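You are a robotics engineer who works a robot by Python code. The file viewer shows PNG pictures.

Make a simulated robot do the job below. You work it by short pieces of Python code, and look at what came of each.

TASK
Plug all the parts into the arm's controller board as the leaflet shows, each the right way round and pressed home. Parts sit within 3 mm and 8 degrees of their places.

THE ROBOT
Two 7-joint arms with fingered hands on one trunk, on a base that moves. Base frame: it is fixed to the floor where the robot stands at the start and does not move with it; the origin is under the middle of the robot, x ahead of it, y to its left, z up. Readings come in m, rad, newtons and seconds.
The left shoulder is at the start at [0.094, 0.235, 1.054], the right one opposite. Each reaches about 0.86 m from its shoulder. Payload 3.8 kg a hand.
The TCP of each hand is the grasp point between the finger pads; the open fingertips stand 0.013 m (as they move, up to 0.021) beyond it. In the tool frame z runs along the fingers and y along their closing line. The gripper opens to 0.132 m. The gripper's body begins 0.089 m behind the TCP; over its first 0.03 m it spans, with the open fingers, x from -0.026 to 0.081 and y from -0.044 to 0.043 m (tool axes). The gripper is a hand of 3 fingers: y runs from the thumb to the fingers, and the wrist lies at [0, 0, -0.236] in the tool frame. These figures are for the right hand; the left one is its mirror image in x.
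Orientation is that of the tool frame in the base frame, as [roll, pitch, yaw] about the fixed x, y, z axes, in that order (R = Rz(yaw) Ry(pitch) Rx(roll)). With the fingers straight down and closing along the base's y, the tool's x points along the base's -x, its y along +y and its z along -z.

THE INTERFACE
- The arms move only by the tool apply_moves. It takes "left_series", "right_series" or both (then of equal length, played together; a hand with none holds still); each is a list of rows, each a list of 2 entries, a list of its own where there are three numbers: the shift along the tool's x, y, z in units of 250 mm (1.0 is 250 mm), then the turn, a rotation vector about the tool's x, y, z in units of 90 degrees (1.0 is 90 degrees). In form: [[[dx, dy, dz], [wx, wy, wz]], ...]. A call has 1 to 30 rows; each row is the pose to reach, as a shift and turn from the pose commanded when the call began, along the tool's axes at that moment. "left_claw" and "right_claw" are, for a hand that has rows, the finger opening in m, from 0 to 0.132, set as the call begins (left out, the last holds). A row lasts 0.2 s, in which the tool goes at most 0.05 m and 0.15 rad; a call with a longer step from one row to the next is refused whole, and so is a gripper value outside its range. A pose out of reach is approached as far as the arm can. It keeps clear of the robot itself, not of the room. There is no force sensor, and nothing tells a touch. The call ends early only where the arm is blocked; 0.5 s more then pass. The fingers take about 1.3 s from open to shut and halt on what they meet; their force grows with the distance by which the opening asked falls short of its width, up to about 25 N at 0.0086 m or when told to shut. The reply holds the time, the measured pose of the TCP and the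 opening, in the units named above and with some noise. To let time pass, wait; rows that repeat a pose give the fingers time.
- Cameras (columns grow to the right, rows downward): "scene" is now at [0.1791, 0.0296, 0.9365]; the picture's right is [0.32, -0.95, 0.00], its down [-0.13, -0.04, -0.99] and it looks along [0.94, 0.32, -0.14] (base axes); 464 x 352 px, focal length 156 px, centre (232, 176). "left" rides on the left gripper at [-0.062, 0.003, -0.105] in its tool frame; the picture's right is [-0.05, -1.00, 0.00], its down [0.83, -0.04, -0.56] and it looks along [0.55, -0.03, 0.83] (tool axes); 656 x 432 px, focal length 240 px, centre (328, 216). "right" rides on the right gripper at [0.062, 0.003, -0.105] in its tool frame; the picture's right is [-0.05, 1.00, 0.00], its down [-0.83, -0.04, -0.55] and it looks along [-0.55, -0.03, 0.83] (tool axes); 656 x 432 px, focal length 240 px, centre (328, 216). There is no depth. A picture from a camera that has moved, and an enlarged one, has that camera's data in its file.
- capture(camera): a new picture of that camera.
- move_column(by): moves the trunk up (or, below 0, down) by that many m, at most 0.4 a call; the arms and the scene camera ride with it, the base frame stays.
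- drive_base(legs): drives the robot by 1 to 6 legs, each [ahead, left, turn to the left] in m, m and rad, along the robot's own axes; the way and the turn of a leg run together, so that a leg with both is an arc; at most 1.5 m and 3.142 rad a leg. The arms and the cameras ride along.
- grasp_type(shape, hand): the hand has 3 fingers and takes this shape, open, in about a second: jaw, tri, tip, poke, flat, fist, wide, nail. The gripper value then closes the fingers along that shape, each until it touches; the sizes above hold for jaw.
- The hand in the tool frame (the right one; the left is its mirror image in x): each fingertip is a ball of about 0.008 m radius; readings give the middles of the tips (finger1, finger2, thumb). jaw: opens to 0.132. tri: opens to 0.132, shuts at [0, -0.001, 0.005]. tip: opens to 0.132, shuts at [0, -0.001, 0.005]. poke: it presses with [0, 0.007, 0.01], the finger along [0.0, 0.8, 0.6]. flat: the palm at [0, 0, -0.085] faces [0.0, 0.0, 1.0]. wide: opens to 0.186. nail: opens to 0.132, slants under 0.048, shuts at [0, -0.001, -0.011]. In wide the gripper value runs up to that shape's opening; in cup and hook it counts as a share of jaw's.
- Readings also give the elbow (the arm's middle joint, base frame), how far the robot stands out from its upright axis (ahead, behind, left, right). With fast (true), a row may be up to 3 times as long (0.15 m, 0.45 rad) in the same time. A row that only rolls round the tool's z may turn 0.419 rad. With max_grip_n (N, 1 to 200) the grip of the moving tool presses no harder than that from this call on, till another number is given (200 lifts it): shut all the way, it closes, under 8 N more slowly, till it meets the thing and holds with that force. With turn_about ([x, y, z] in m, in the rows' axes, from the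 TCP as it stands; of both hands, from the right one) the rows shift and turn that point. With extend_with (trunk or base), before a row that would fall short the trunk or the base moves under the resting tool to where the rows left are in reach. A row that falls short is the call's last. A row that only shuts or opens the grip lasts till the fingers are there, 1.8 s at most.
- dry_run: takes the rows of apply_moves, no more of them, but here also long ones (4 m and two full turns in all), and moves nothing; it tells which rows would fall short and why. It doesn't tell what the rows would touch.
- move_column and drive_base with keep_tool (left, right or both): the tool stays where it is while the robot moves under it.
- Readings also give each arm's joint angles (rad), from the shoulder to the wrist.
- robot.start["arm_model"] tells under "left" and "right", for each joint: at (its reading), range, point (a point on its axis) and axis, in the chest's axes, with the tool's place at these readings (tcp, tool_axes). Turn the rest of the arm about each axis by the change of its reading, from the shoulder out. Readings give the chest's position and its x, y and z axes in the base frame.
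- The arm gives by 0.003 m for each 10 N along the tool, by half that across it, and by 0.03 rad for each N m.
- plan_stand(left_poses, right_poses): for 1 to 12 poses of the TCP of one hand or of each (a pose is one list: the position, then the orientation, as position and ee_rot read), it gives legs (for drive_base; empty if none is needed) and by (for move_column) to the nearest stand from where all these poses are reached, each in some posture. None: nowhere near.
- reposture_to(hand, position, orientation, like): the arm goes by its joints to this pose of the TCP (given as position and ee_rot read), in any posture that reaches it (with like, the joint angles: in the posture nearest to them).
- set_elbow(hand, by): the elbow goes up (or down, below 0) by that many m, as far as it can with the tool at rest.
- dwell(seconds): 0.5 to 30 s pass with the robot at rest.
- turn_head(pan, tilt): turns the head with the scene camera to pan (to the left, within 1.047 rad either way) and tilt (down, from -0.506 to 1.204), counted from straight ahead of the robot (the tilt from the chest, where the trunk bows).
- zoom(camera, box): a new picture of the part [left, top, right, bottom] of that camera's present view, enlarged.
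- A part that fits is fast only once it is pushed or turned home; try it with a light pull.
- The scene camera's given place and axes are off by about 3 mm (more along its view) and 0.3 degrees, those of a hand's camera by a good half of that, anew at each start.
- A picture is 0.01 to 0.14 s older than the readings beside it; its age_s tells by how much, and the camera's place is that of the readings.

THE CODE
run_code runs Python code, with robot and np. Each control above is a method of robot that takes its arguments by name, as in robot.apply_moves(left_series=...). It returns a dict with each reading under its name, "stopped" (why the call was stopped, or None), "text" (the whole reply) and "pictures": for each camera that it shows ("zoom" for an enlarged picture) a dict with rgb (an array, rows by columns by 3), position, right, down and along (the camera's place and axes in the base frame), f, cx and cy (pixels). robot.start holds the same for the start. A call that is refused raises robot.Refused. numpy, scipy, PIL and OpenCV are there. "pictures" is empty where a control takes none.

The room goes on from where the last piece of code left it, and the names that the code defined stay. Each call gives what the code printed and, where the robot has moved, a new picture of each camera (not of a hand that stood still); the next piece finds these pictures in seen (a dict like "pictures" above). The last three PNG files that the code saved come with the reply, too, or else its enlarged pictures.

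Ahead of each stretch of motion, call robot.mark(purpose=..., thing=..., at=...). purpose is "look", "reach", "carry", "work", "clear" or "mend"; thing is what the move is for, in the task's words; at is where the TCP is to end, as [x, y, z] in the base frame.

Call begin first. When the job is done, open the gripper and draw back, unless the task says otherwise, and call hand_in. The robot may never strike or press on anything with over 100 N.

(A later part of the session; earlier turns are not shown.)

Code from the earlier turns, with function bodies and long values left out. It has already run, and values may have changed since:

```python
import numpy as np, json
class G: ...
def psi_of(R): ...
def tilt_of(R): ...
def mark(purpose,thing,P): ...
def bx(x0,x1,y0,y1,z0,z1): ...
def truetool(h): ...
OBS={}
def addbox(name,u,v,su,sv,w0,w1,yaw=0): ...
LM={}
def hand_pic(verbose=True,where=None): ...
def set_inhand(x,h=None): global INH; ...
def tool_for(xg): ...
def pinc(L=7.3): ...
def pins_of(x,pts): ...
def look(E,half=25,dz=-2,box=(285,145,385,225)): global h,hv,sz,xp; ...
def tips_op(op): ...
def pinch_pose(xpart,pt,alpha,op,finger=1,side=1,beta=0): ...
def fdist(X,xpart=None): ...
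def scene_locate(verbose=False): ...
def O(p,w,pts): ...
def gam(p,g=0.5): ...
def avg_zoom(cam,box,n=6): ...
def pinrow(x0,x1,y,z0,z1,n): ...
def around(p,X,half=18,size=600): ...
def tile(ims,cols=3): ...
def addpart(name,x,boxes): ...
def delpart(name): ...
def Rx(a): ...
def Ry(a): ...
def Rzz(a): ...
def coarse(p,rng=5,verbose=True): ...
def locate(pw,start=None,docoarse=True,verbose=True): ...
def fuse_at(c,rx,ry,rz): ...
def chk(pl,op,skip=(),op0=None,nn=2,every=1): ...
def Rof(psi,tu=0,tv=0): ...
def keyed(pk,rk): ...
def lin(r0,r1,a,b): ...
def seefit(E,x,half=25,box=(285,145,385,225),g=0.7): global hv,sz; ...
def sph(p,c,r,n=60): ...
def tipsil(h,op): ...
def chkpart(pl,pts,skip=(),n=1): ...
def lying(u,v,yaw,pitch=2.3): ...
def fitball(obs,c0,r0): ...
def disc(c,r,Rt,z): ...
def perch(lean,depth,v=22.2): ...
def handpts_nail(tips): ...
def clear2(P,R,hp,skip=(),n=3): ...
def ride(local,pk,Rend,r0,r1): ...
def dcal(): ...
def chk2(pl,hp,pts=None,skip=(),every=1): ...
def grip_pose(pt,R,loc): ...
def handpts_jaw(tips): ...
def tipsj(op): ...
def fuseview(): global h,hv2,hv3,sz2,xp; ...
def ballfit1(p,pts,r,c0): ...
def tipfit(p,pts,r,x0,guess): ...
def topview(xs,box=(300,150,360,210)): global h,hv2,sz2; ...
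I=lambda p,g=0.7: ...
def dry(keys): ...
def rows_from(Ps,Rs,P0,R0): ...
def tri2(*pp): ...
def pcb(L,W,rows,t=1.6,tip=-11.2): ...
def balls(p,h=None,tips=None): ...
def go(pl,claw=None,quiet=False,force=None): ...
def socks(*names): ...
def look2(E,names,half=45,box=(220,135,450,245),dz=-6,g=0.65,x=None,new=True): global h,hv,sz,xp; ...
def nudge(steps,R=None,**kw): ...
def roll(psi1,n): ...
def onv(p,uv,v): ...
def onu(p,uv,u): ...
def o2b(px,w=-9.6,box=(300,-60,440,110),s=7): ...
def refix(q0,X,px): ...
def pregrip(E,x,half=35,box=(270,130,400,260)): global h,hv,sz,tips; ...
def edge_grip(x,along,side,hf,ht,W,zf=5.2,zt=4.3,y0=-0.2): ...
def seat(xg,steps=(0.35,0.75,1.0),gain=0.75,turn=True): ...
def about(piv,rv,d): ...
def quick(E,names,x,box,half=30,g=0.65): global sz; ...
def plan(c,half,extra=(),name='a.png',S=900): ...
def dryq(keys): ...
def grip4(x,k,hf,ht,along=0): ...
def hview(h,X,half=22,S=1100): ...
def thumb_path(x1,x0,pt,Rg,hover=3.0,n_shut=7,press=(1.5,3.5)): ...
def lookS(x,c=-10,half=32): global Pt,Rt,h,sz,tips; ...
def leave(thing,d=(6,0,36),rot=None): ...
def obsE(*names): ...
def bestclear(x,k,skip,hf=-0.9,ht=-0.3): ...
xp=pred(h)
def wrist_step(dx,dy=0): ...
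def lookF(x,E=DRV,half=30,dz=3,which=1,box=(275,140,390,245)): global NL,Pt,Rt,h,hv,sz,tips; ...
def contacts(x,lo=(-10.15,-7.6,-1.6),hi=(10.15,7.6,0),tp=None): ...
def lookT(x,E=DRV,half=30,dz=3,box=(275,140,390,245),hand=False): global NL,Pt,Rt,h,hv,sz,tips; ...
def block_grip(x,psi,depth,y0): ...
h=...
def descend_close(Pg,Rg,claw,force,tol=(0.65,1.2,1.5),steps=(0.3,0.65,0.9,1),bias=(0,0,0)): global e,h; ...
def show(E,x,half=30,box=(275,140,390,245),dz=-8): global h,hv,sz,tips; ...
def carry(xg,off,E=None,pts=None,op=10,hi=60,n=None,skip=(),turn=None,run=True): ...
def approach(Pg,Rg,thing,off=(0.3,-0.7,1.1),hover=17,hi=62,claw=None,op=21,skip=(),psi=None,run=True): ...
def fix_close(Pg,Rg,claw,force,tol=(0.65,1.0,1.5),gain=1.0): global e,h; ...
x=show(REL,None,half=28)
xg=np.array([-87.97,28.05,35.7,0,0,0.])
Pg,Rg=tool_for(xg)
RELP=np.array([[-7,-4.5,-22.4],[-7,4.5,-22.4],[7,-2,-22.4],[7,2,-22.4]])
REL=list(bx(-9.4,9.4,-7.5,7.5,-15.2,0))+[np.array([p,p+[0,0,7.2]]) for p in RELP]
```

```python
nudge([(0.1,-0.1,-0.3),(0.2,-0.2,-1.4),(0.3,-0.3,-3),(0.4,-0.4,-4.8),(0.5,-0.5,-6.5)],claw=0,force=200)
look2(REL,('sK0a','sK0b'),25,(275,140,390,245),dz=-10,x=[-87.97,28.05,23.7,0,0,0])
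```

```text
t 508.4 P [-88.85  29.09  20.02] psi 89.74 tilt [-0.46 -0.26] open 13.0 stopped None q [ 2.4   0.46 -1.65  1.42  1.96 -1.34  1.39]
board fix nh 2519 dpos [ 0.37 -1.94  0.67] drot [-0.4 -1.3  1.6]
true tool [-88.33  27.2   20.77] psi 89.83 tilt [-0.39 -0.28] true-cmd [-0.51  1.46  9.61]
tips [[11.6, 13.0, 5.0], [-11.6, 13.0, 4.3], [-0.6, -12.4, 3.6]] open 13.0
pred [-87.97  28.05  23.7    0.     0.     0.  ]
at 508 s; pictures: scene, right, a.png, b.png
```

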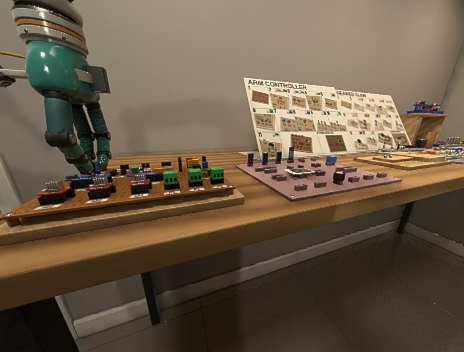

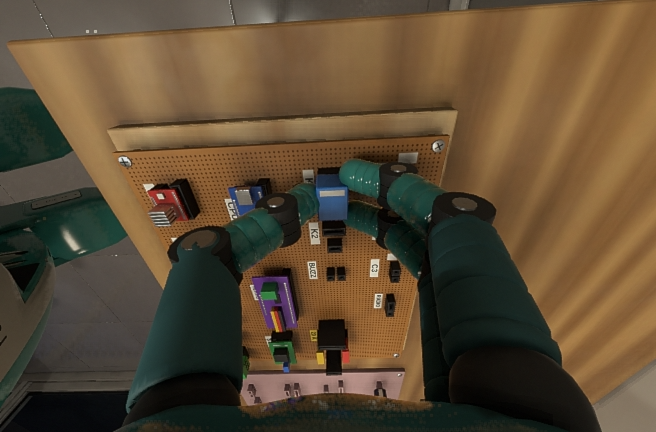

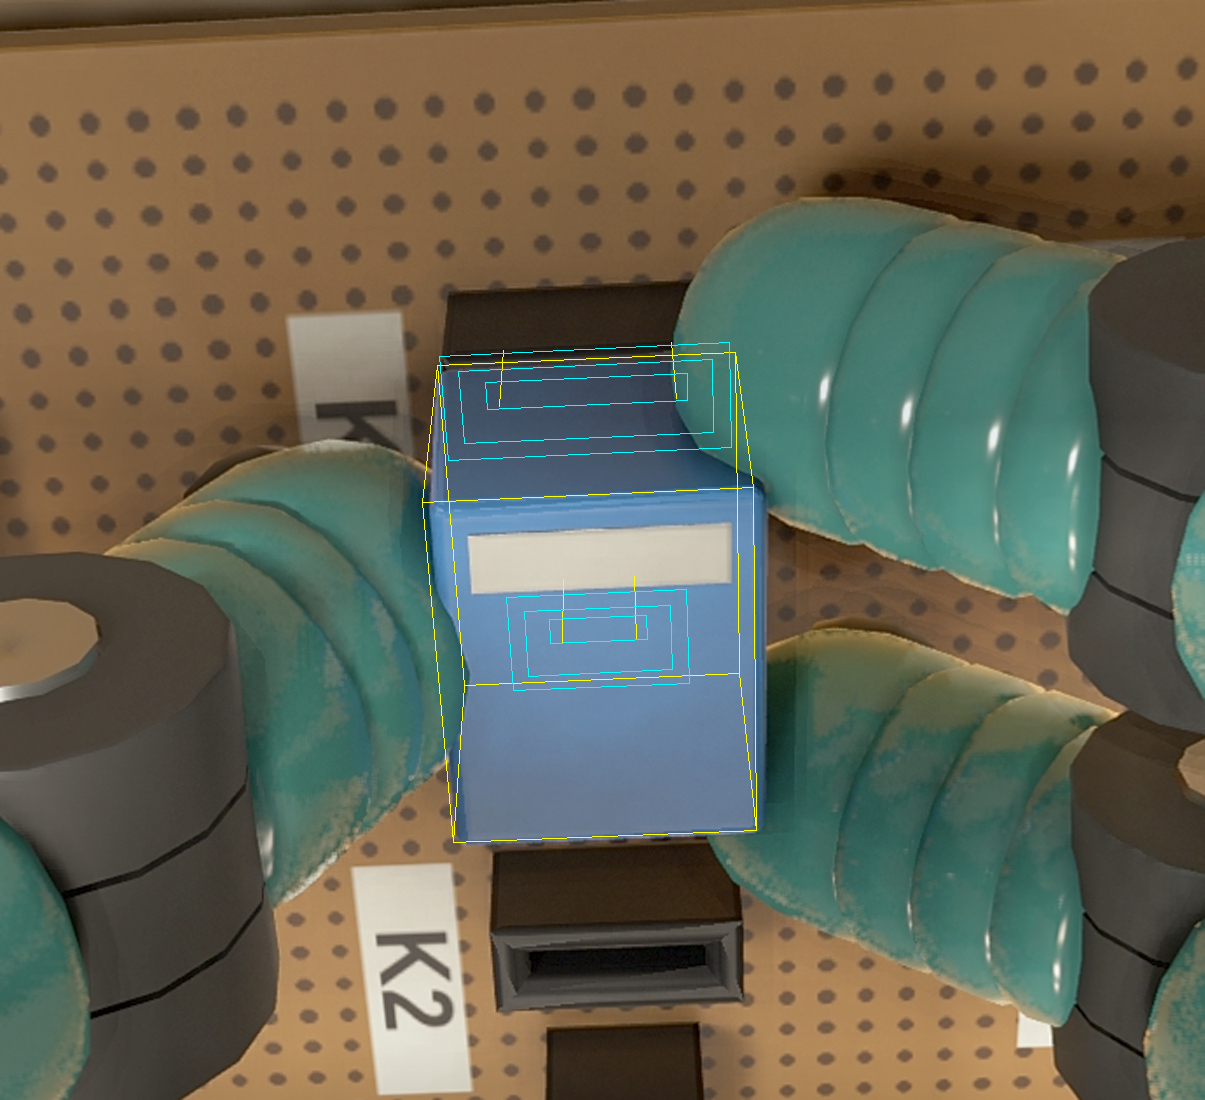

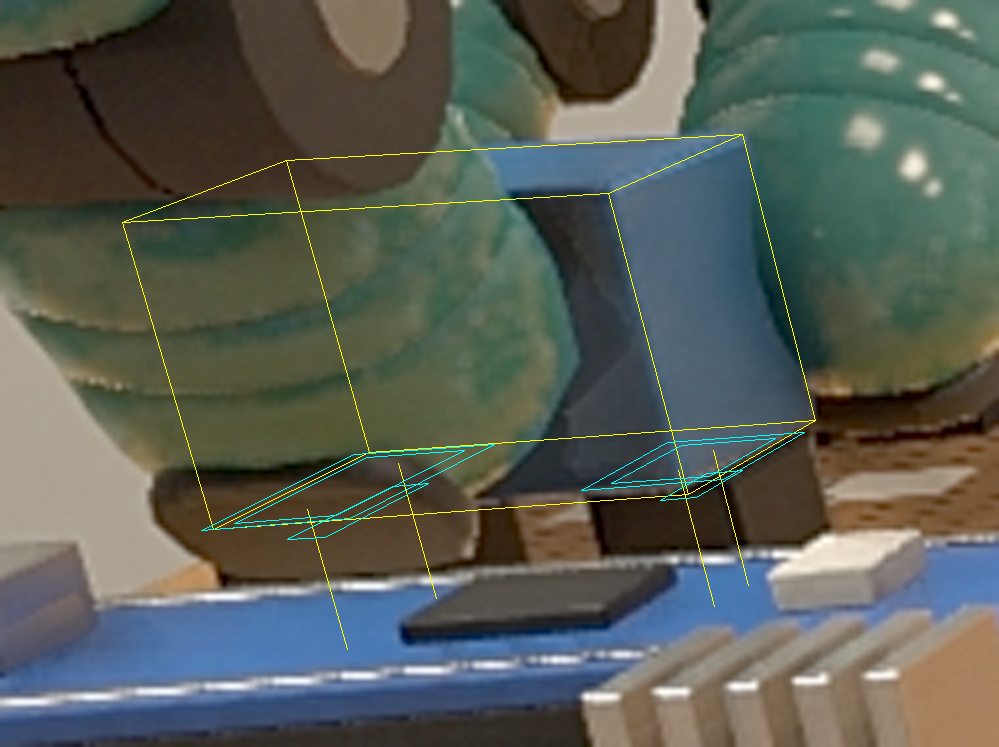

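```python
nudge([(0.1,0,-1.0),(0.1,0,-1.8),(0.1,0,-1.8)]);h1=hand_pic()
nudge([(-0.3,0.6,3.5),(-0.8,1.4,7.5),(-1.2,1.9,10.8)])
look2(REL,('sK0a','sK0b'),25,(275,140,390,245),dz=-10,x=[-87.97,28.05,23.7,0,0,0])
```

```text
t 509.1 P [-88.75  29.11  19.72] psi 89.74 tilt [-0.57 -0.15] open 13.0 stopped None q [ 2.4   0.46 -1.65  1.42  1.96 -1.33  1.39]
board fix nh 2522 dpos [ 0.24 -2.05  0.56] drot [-0.2 -1.9  2.4]
true tool [-88.3   27.18  20.39] psi 89.88 tilt [-0.46 -0.16] true-cmd [-0.58  1.44 11.03]
t 509.9 P [-88.97  29.78  20.92] psi 89.85 tilt [-0.12 -0.49] open 12.9 stopped None q [ 2.4   0.46 -1.64  1.41  1.96 -1.35  1.38]
board fix nh 2515 dpos [ 0.5  -2.17  0.44] drot [-2.5 -0.8  2.1]
true tool [-88.38  27.48  21.41] psi 89.98 tilt [-0.07 -0.63] true-cmd [ 0.54 -0.17  1.25]
tips [[11.6, 13.0, 5.0], [-11.6, 13.0, 4.3], [-0.6, -12.4, 3.6]] open 12.9
pred [-87.97  28.05  23.7    0.     0.     0.  ]
at 510 s; pictures: scene, a.png, b.png
```

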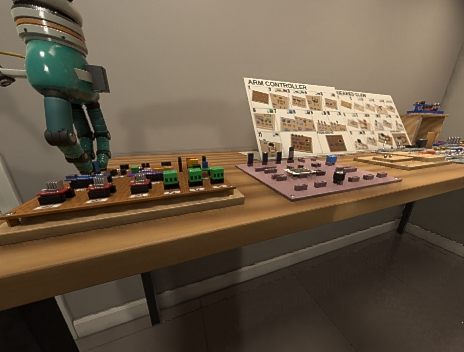

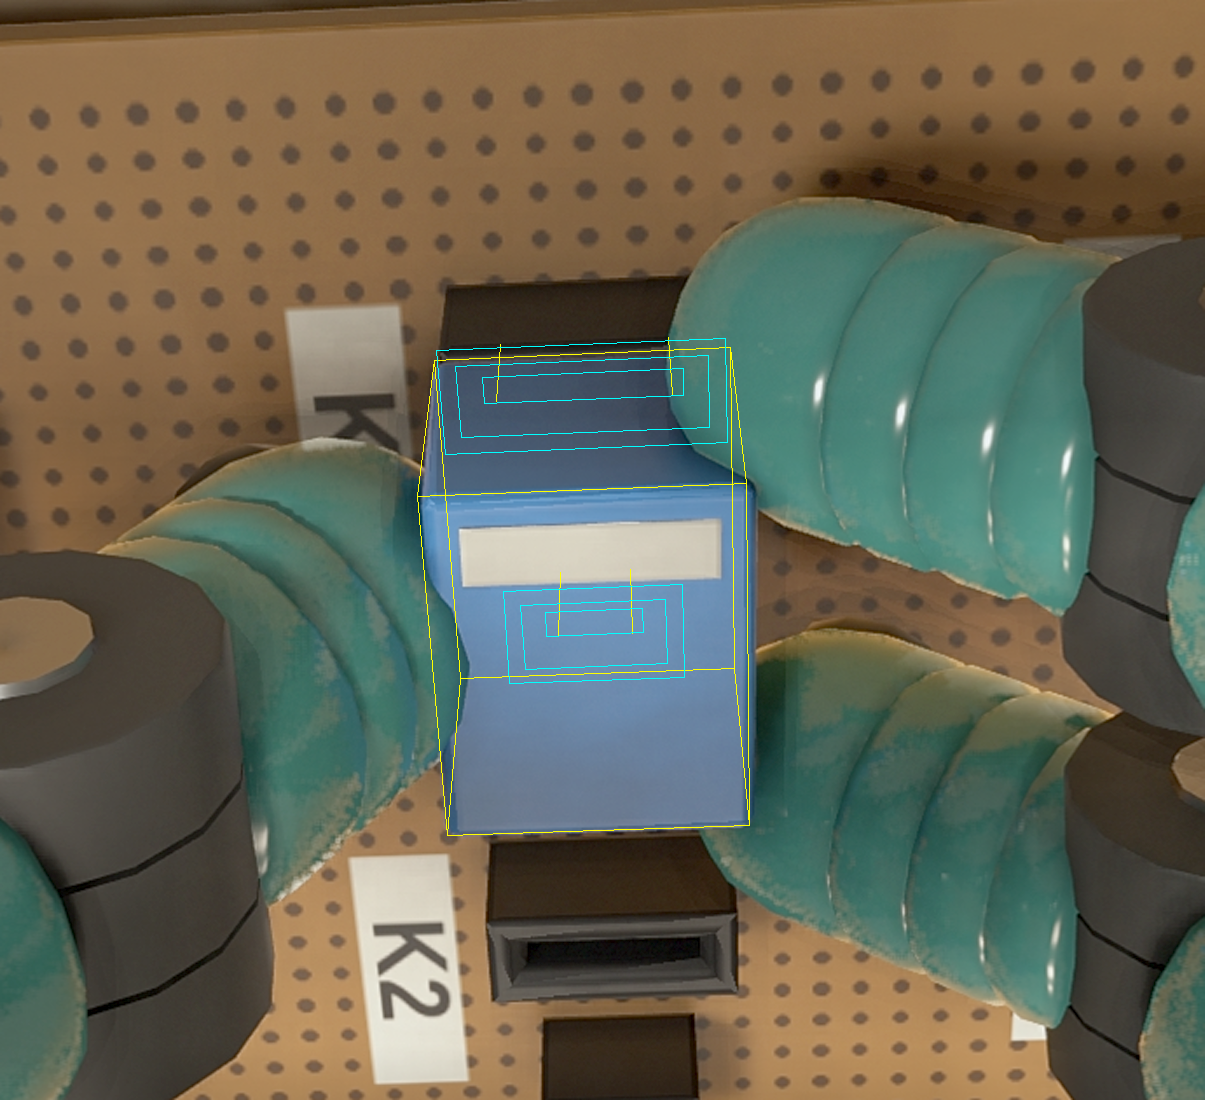

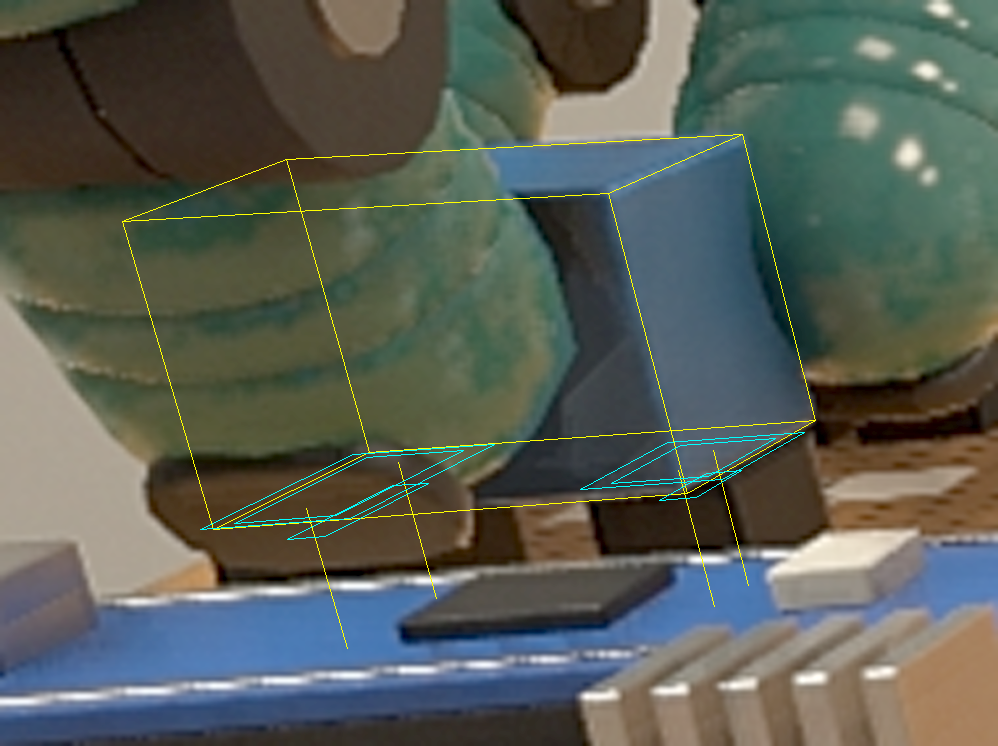

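```python
Pt,Rt=truetool(h);print(clear2(Pt,Rt,handpts_jaw(tipsj(23)),n=4))
def release(thing,claw,d=(8,0,36),rot=(90,0,0)):
    P0,R0=G.cmd;d=np.array(d,float);mark('clear',thing,P0+d);a=(psi_of(R0),*tilt_of(R0))
    return go(keyed([(1,P0+[0,0,-0.5]),(2,P0+[0,0,0.5]),(3,P0+[0,0,8]),(4,P0+d*[0.18,0.18,0]+[0,0,(8+d[2])/2]),(5,P0+d)],[(3,*a),(5,*rot)]),claw=claw,force=200)
release('blue relay',23,d=(8,0,38))
addbox('K1',-88,28,19,15,8.5,23.9)
look2(REL,('sK0a','sK0b'),25,(275,100,390,205),dz=-10,x=[-87.97,28.05,23.7,0,0,0])
```

```text
[(6.3, 'sK0a', 'f1'), (6.5, 'board', 'f2n'), (6.8, 'nanoH.0', 'thn'), (7.5, 'sCPa', 'thn')]
rows 5 max step 16.4 mm 0.004 rad
t 512.0 P [-80.95  28.64  59.92] psi 89.97 tilt [-0.34  0.09] open 22.4 stopped None q [ 2.46  0.51 -1.62  1.43  2.   -1.39  1.37]
board fix nh 2736 dpos [ 1.27 -0.87  0.68] drot [-2.   1.6  0. ]
true tool [-79.85  27.56  60.51] psi 89.97 tilt [-0.43 -0.02] true-cmd [ 1.08 -0.08  2.35]
tips [[11.5, 18.9, 5.6], [-12.1, 18.6, 5.5], [-0.8, -19.8, 4.3]] open 22.4
pred [-87.97  28.05  23.7    0.     0.     0.  ]
at 512 s; pictures: scene, right, a.png, b.png
```

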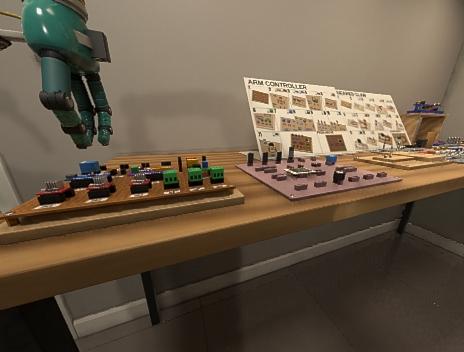

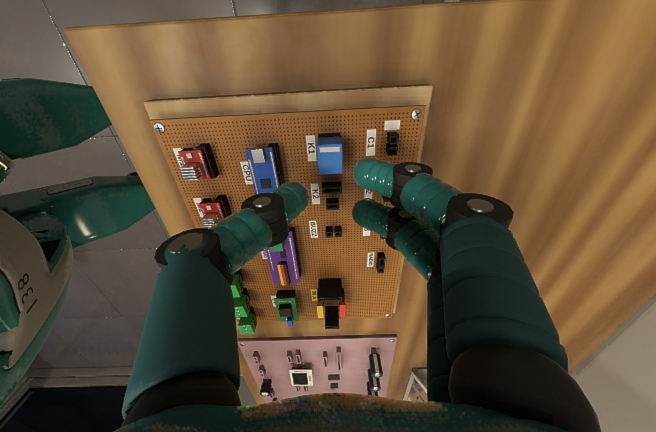

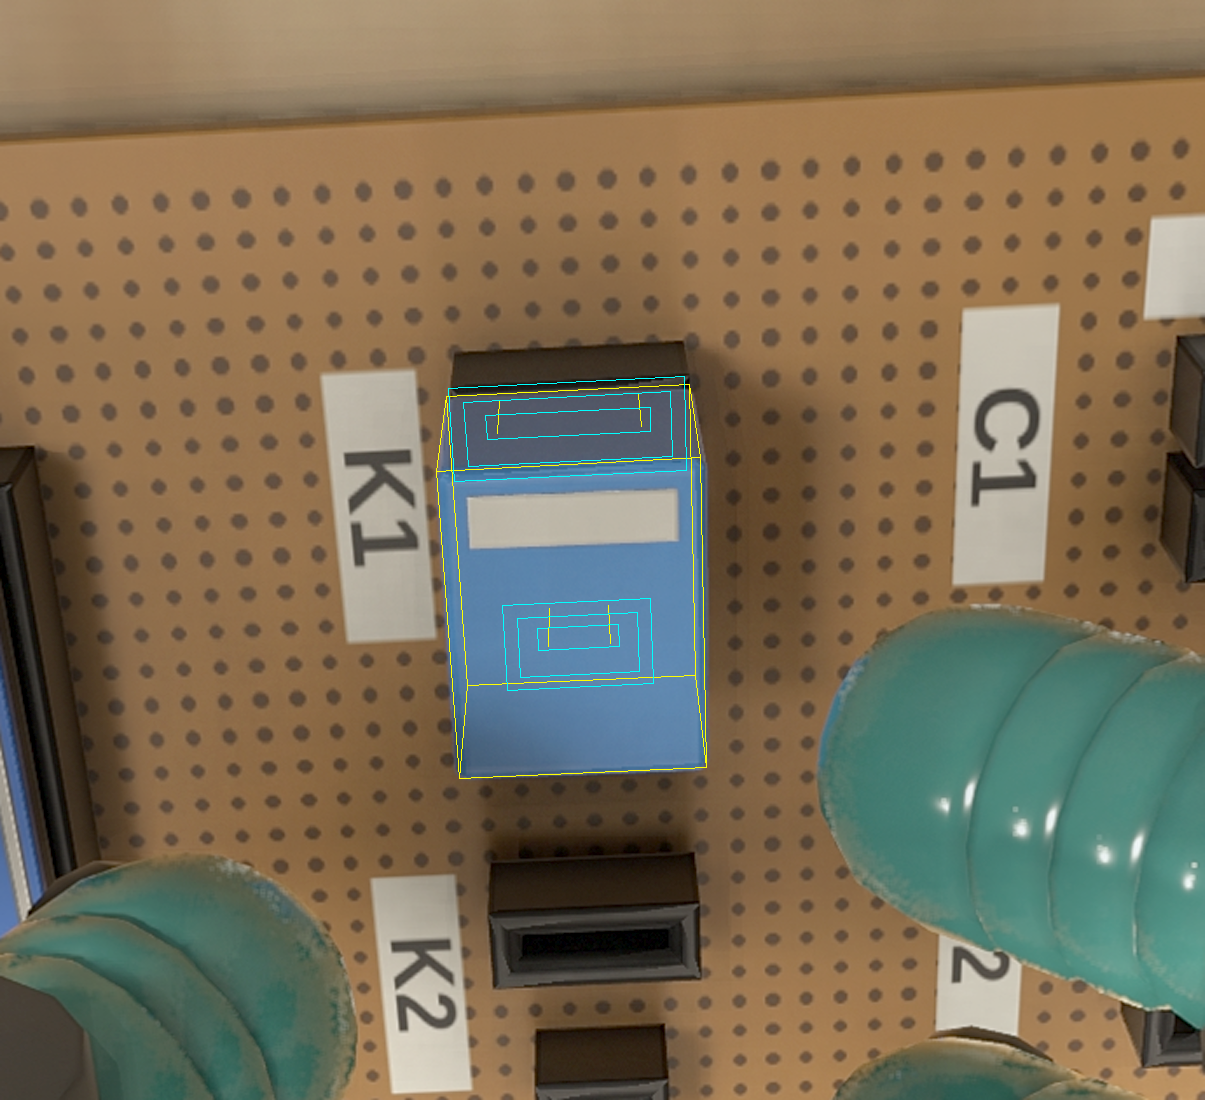

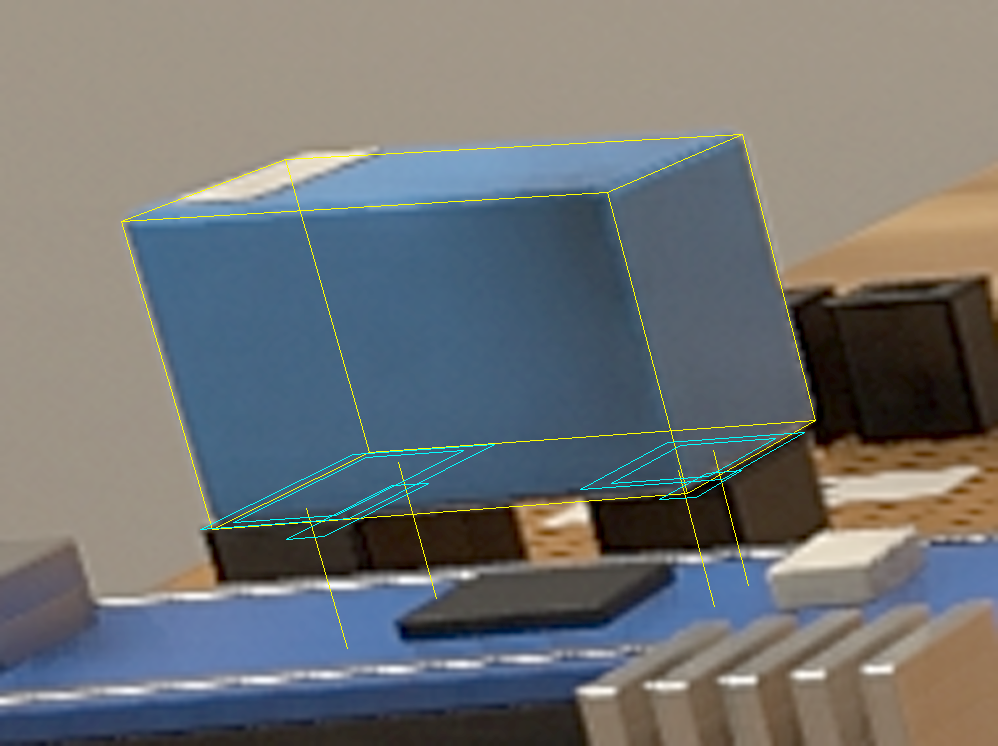

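```python
xR=np.array([418.0,17.2,5.7,0,0,0.]);Pg,Rg=block_grip(xR,90,4.7,0.3)
pl=approach(Pg,Rg,'blue relay',off=(0.8,-0.5,0.9),hover=15,op=23,hi=64)
pregrip(REL,xR,half=28,box=(275,125,390,230))
```

```text
rows 17 max step 43.2 mm 0.000 rad
0 [-65.8  27.3  66.3] [(30.3, 'K1', 'f1n'), (41.4, 'nanoH.0', 'thn')] 
3 [32.  25.3 66.3] [(30.6, 'sdispL', 'f2n'), (35.4, 'red', 'f2n')] 
6 [158.2  22.7  66.3] [(56.1, 'cap0', 'f2n'), (59.0, 'sdispR', 'f1')] 
9 [282.1  20.1  64.5] [(44.8, 'cap2', 'f2n'), (45.0, 'cap1', 'f1n')] 
12 [382.3  18.1  58.3] [(39.9, 'radio', 'f1n'), (42.0, 'rel1', 'f2n')] 
15 [417.5  17.3  24.6] [(10.2, 'rel1', 'f1'), (28.0, 'tray', 'f1n')] 
16 [418.3  17.3  22.1] [(8.3, 'rel1', 'f1'), (25.6, 'tray', 'f1n')] 
every row is in reach
right fingertips at the last pose, as now bent (base frame): [[0.641, 0.019, 0.858], [0.637, -0.00
t 515.9 P [416.68  19.49  19.22] psi 89.97 tilt [-0.17 -0.03] open 22.4 stopped None q [ 2.18  1.78 -1.72  1.88  1.81 -1.41  0.52]
tray fix 4 adj [ 0.86 -1.87  0.51 -1.65 -0.83  1.31] res {} rms 0.04
true tool [417.63  17.53  19.78] psi 90.04 tilt [-0.12 -0.13] true-cmd [ 0.43  0.13 -0.02]
open 22.4 [[11.5, 18.9, 5.6], [-12.1, 18.6, 5.5], [-0.8, -19.8, 4.3]] 
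tips in part frame [[-11.89, 19.21, 8.47], [11.71, 18.92, 8.52], [0.44, -19.48, 9.83]]
at 516 s; pictures: scene, right, a.png, b.png
```

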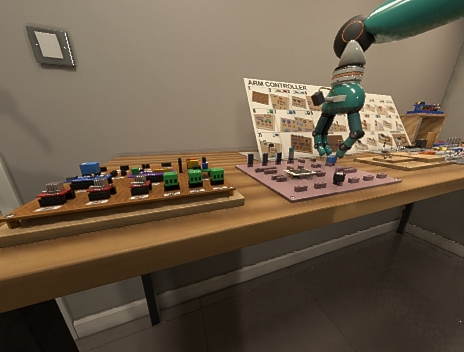

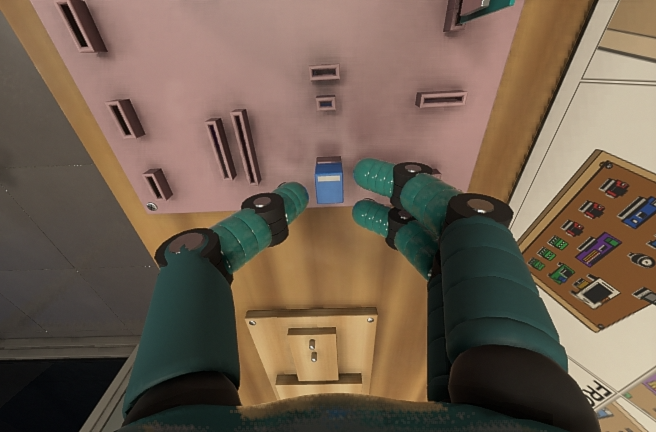

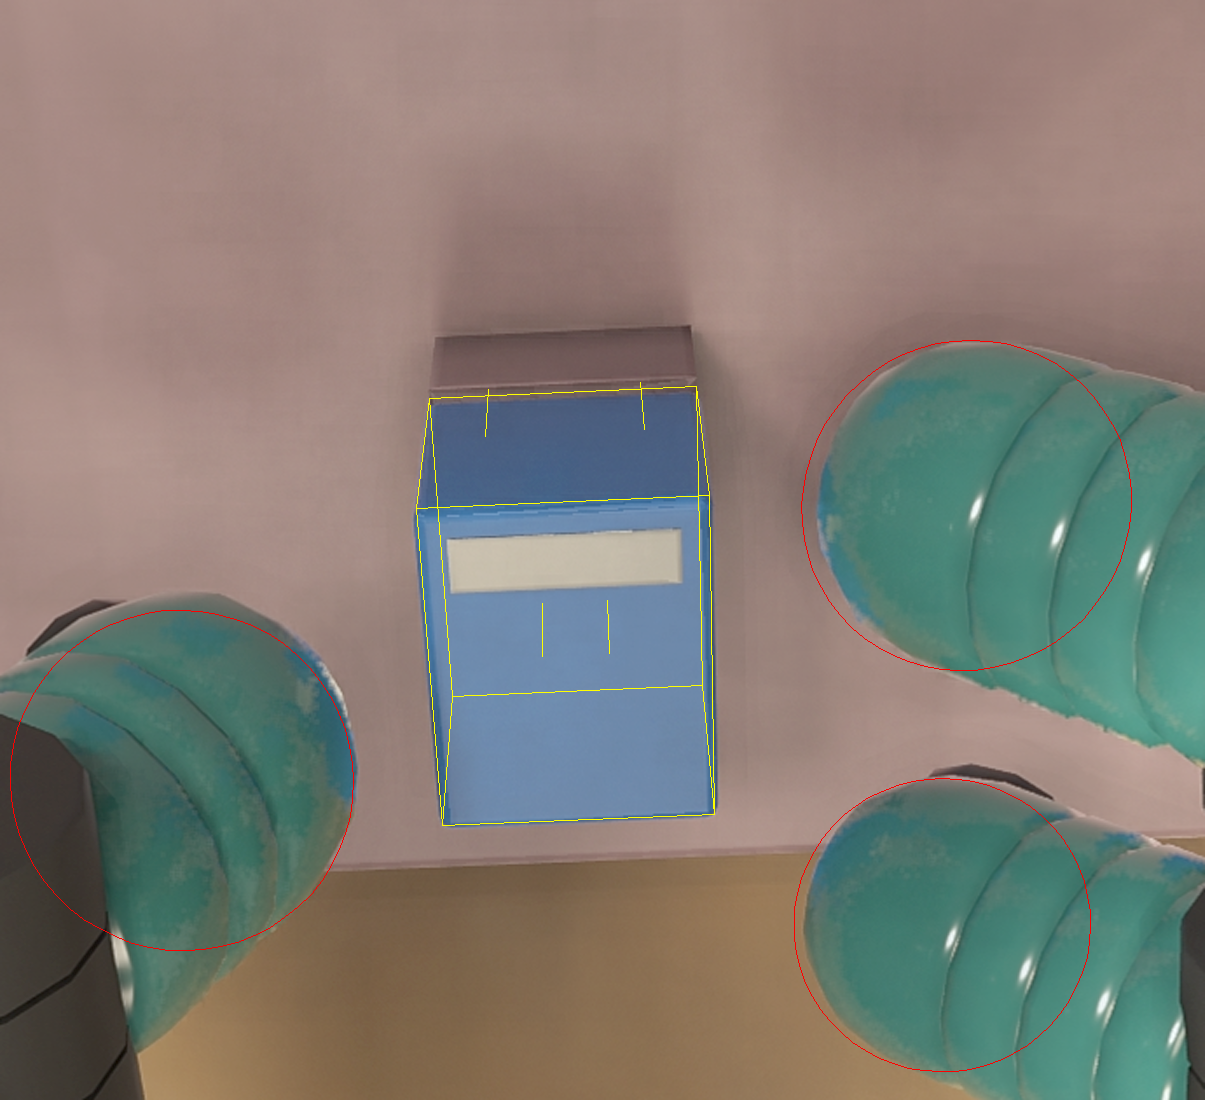

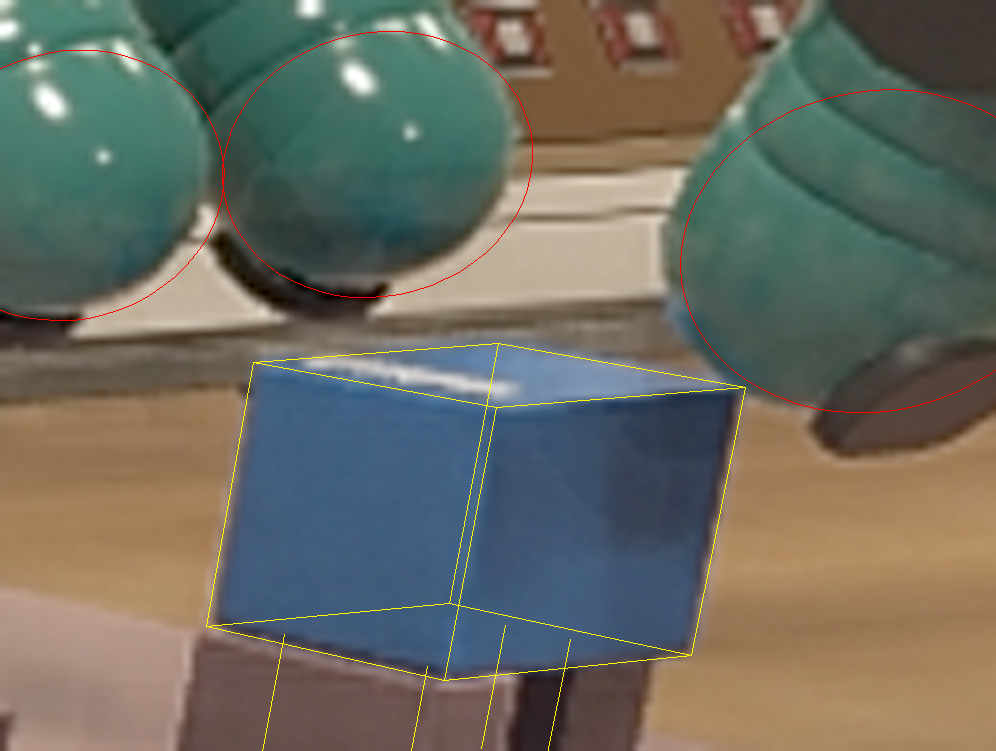

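```python
OBS.pop('rel1',None)
ok=descend_close(Pg,Rg,5,7,tol=(0.9,1.2,1.5),bias=(0.1,0.5,-0.3));print(ok)
LM.pop('rel1',None)
pregrip(REL,xR,half=28,box=(275,140,390,245))
```

```text
move [  0.47  -0.13 -14.38]
t 517.0 P [417.82  18.17   4.92] psi 89.97 tilt [-0.17 -0.03] open 22.4 stopped None q [ 2.15  1.78 -1.73  1.89  1.79 -1.37  0.53]
tray fix 4 adj [-0.4  -1.09  0.68 -1.49 -0.17  1.45] res {} rms 0.05
true tool [417.45  17.01   5.61] psi 90.05 tilt [-0.16 -0.12] true-cmd [-0.22 -0.27  0.2 ]
err in tool axes [0.55 0.11 0.09]
t 518.6 P [417.94  18.08   5.12] psi 89.97 tilt [-0.17 -0.03] open 11.1 stopped None q [ 2.15  1.78 -1.73  1.89  1.79 -1.37  0.53]
True
tray fix 3 adj [-0.43 -1.17  0.68 -0.97  0.06  1.18] res {} rms 0.01
true tool [417.51  16.88   5.79] psi 90.04 tilt [-0.18 -0.09] true-cmd [-0.16 -0.39  0.37]
open 11.1 [[12.0, 13.3, 7.0], [-11.8, 13.2, 5.7], [-0.8, -14.0, 4.0]] 
tips in part frame [[-12.52, 12.96, -6.89], [11.28, 12.88, -5.67], [0.3, -14.32, -3.89]]
at 519 s; pictures: scene, right, a.png, b.png
```

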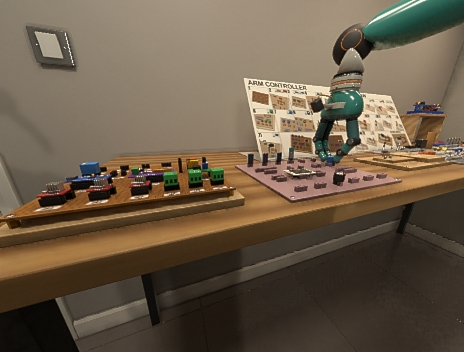

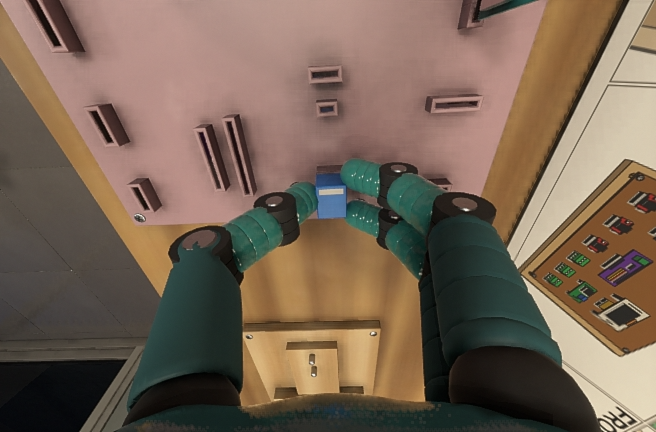

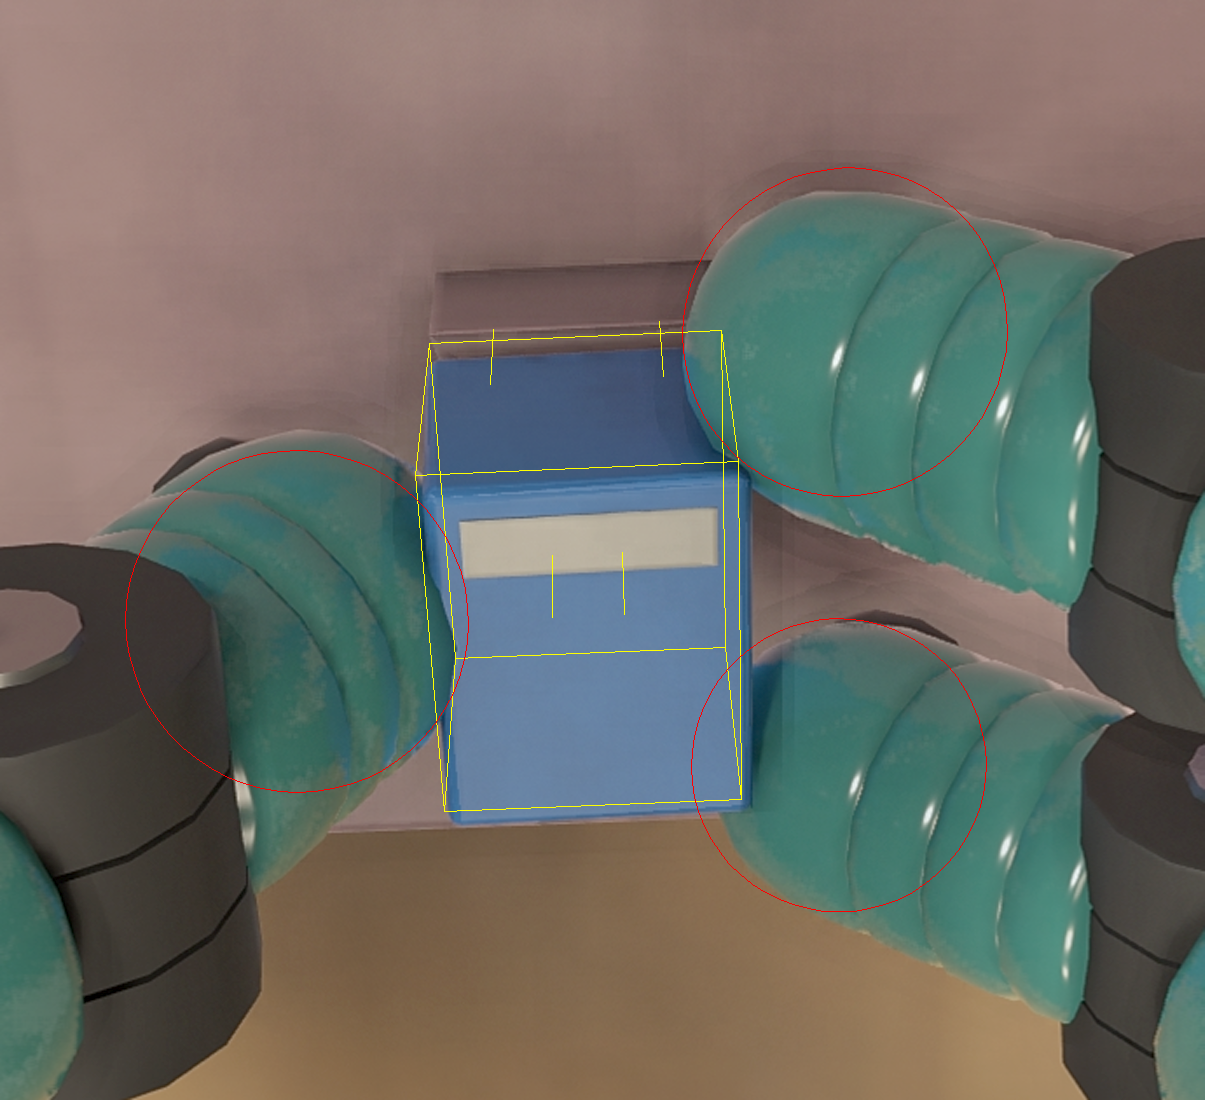

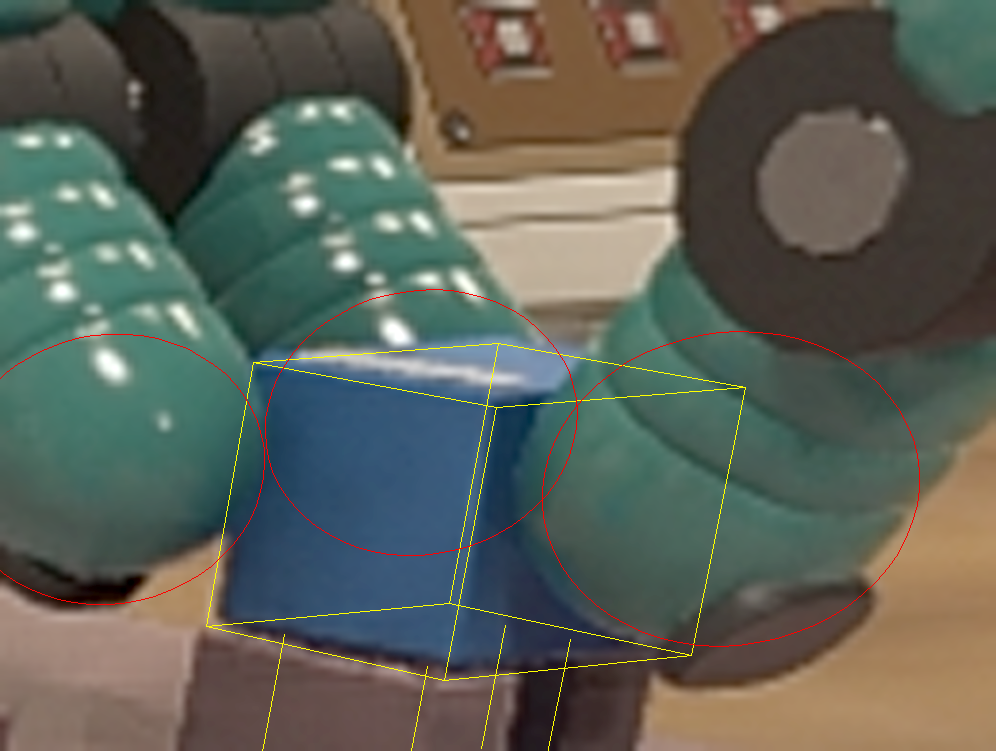

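```python
set_inhand([418.25,17.65,6.2,-1.0,0,0.4],h)
mark('carry','blue relay',[-52,27.5,30])
nudge([(0.2,0,2),(0.3,0,6),(0.3,0,11),(0.3,0,15)])
x=show(REL,None,half=28)
```

```text
in hand [-0.74  0.77 -0.41]
t 519.7 P [418.24  17.53  20.92] psi 89.97 tilt [-0.17 -0.03] open 11.0 stopped None q [ 2.17  1.79 -1.71  1.88  1.81 -1.41  0.52]
tray fix 3 adj [ 0.09 -1.34  0.41 -0.96 -0.17  0.99] res {} rms 0.01
true tool [418.35  16.15  21.33] psi 90.02 tilt [-0.16 -0.09] true-cmd [ 0.38 -1.13  0.92]
open 11.0 [[12.0, 13.3, 7.0], [-11.8, 13.2, 5.7], [-0.8, -14.0, 4.0]]
drawn at [419.09  16.91  21.74  -1.    -0.01   0.39]
at 520 s; pictures: scene, right, a.png, b.png
```

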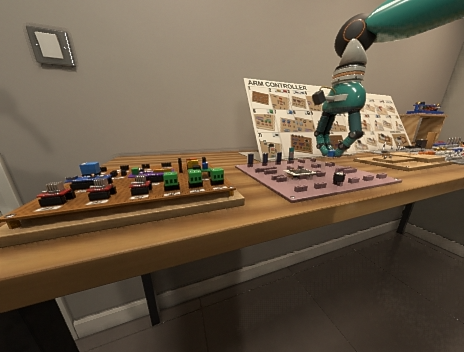

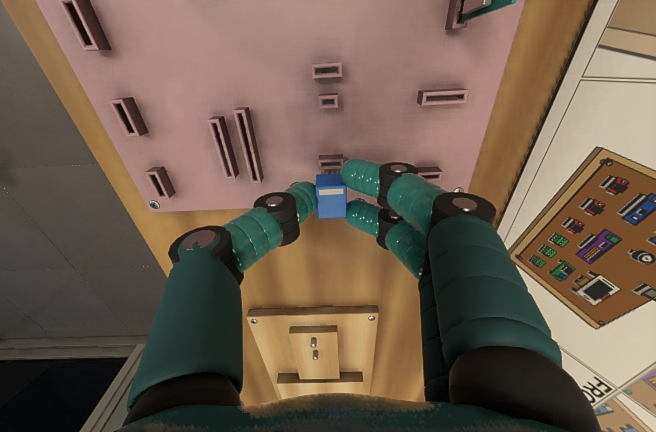

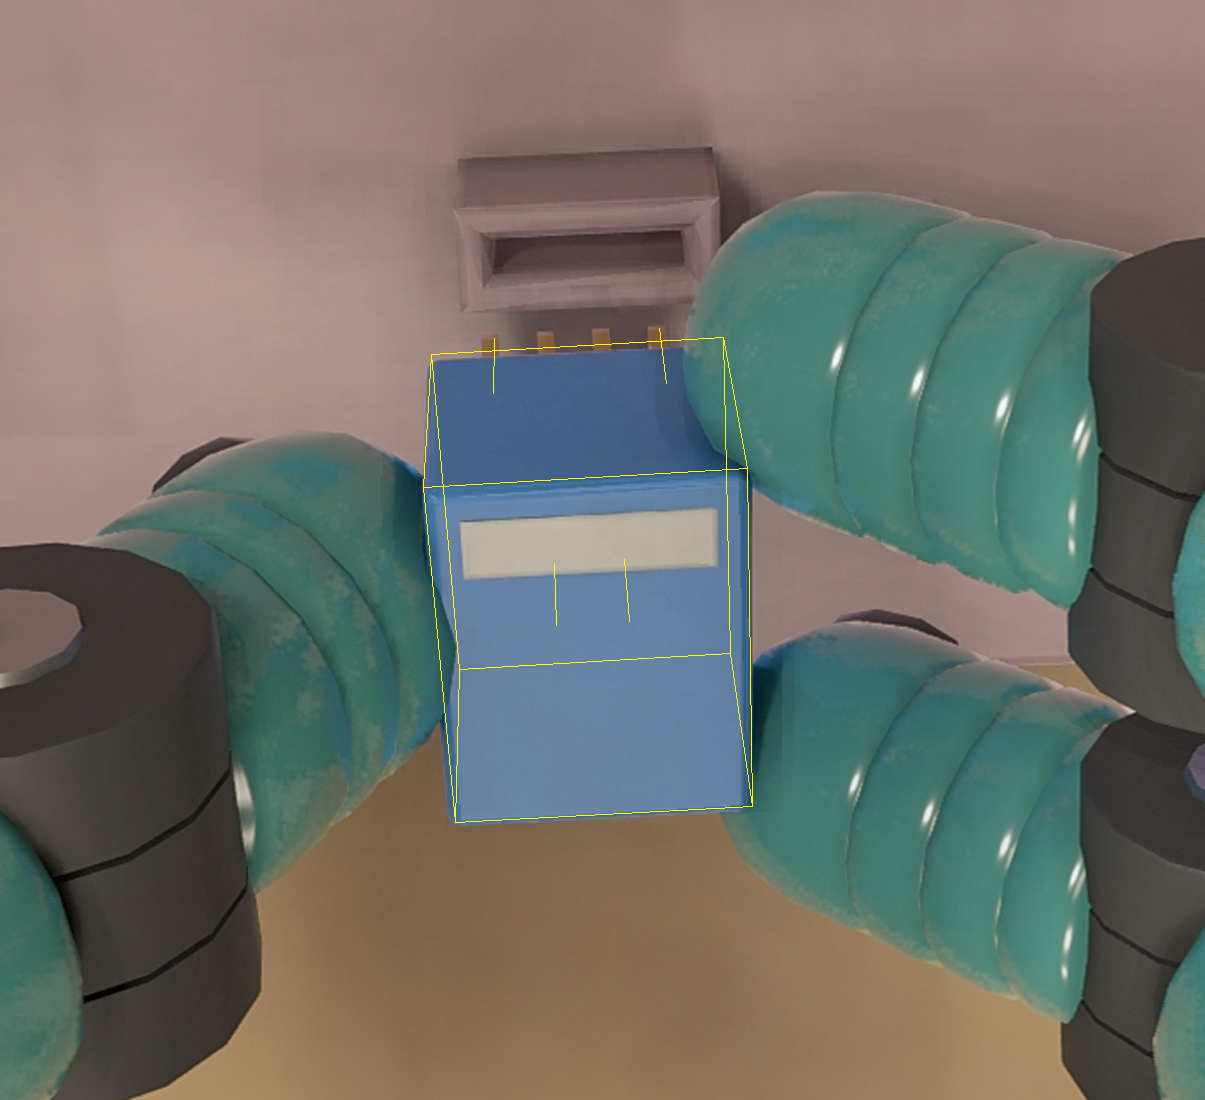

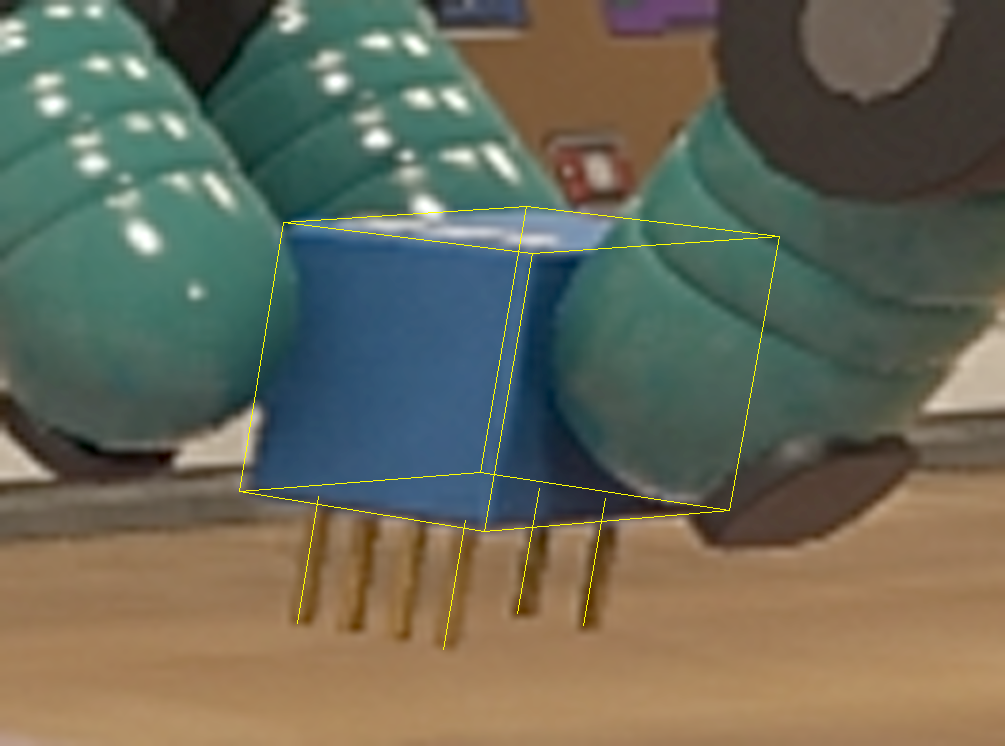

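```python
set_inhand(x+[0,0,-0.05,-0.6,0,-0.3],h)
addbox('hR1',418,17.2,20,15,-18.2,-9.6)
xg=np.array([-51.97,28.05,35.4,0,0,0.]);Pg,Rg=tool_for(xg)
for dz in (12,14): print(clear2(Pg-[0,1,dz],Rg,handpts_jaw(tipsj(12)),n=4))
pl=carry(xg,[1.0,-0.6,2.6],pts=list(RELP),op=12,hi=66)
look2(REL,('sK1a','sK1b'),25,(275,140,390,245),dz=-16)
```

```text
in hand [-0.74  0.77 -0.36]
[(3.7, 'sK1a', 'f1'), (4.7, 'sK1b', 'f2'), (7.2, 'K1', 'f1'), (7.9, 'board', 'thn')]
[(2.0, 'sK1a', 'f1'), (3.1, 'sK1b', 'f2'), (5.9, 'board', 'thn'), (7.2, 'K1', 'f1')]
rows 23 max step 40.0 mm 0.001 rad
0 [417.2  16.2  26.9] [(22.5, 'hR1', 'f2n'), (30.2, 'tray', 'f1n')] (14.3, 'hR1')
3 [391.5  16.8  55.4] [(45.0, 'radio', 'f1d'), (50.7, 'hR0', 'f1n')] (43.2, 'hR0')
6 [319.7  18.4  64.2] [(42.4, 'radio', 'f2d'), (48.7, 'cap2', 'f1n')] (51.8, 'hBb')
9 [208.1  20.9  66.7] [(49.2, 'cap0', 'f2n'), (56.0, 'cap1', 'f2n')] (53.9, 'cap0')
12 [96.1 23.4 66.5] [(29.5, 'sdispR', 'thn'), (32.2, 'red', 'f1n')] (20.9, 'sdispR')
15 [-9.7 25.8 64.1] [(34.9, 'pur.1', 'thn'), (39.1, 'pur.0', 'thn')] (33.6, 'sBZ')
18 [-48.5  26.7  50.9] [(20.8, 'K1', 'f1n'), (28.7, 'sK1a', 'f1n')] (20.4, 'sK1a')
21 [-53.2  26.8  35.2] [(8.3, 'K1', 'f1'), (14.0, 'sK1a', 'f1n')] (4.6, 'sK1a')
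22 [-53.3  26.8  33.3] [(7.5, 'K1', 'f1'), (12.4, 'sK1a', 'f1n')] (2.8, 'sK1a')
every row is in reach
right fingertips at the last pose, as now bent (base frame): [[0.727, 0.482, 0.874], [0.724, 0.458
t 524.6 P [-54.53  27.86  35.02] psi 89.95 tilt [-0.57  1.47] open 10.8 stopped None q [ 2.41  0.58 -1.64  1.56  1.93 -1.33  1.42]
board fix nh 2562 dpos [ 0.89 -0.97 -0.3 ] drot [-0.5  0.9  0.5]
true tool [-53.74  26.86  34.65] psi 89.98 tilt [-0.63  1.43] true-cmd [-0.02 -1.04  2.23]
tips [[12.0, 13.3, 7.0], [-11.8, 13.2, 5.7], [-0.8, -14.0, 4.0]] open 10.8
pred [-52.99  27.62  35.03  -0.07   0.45   0.06]
at 525 s; pictures: scene, right, a.png, b.png
```

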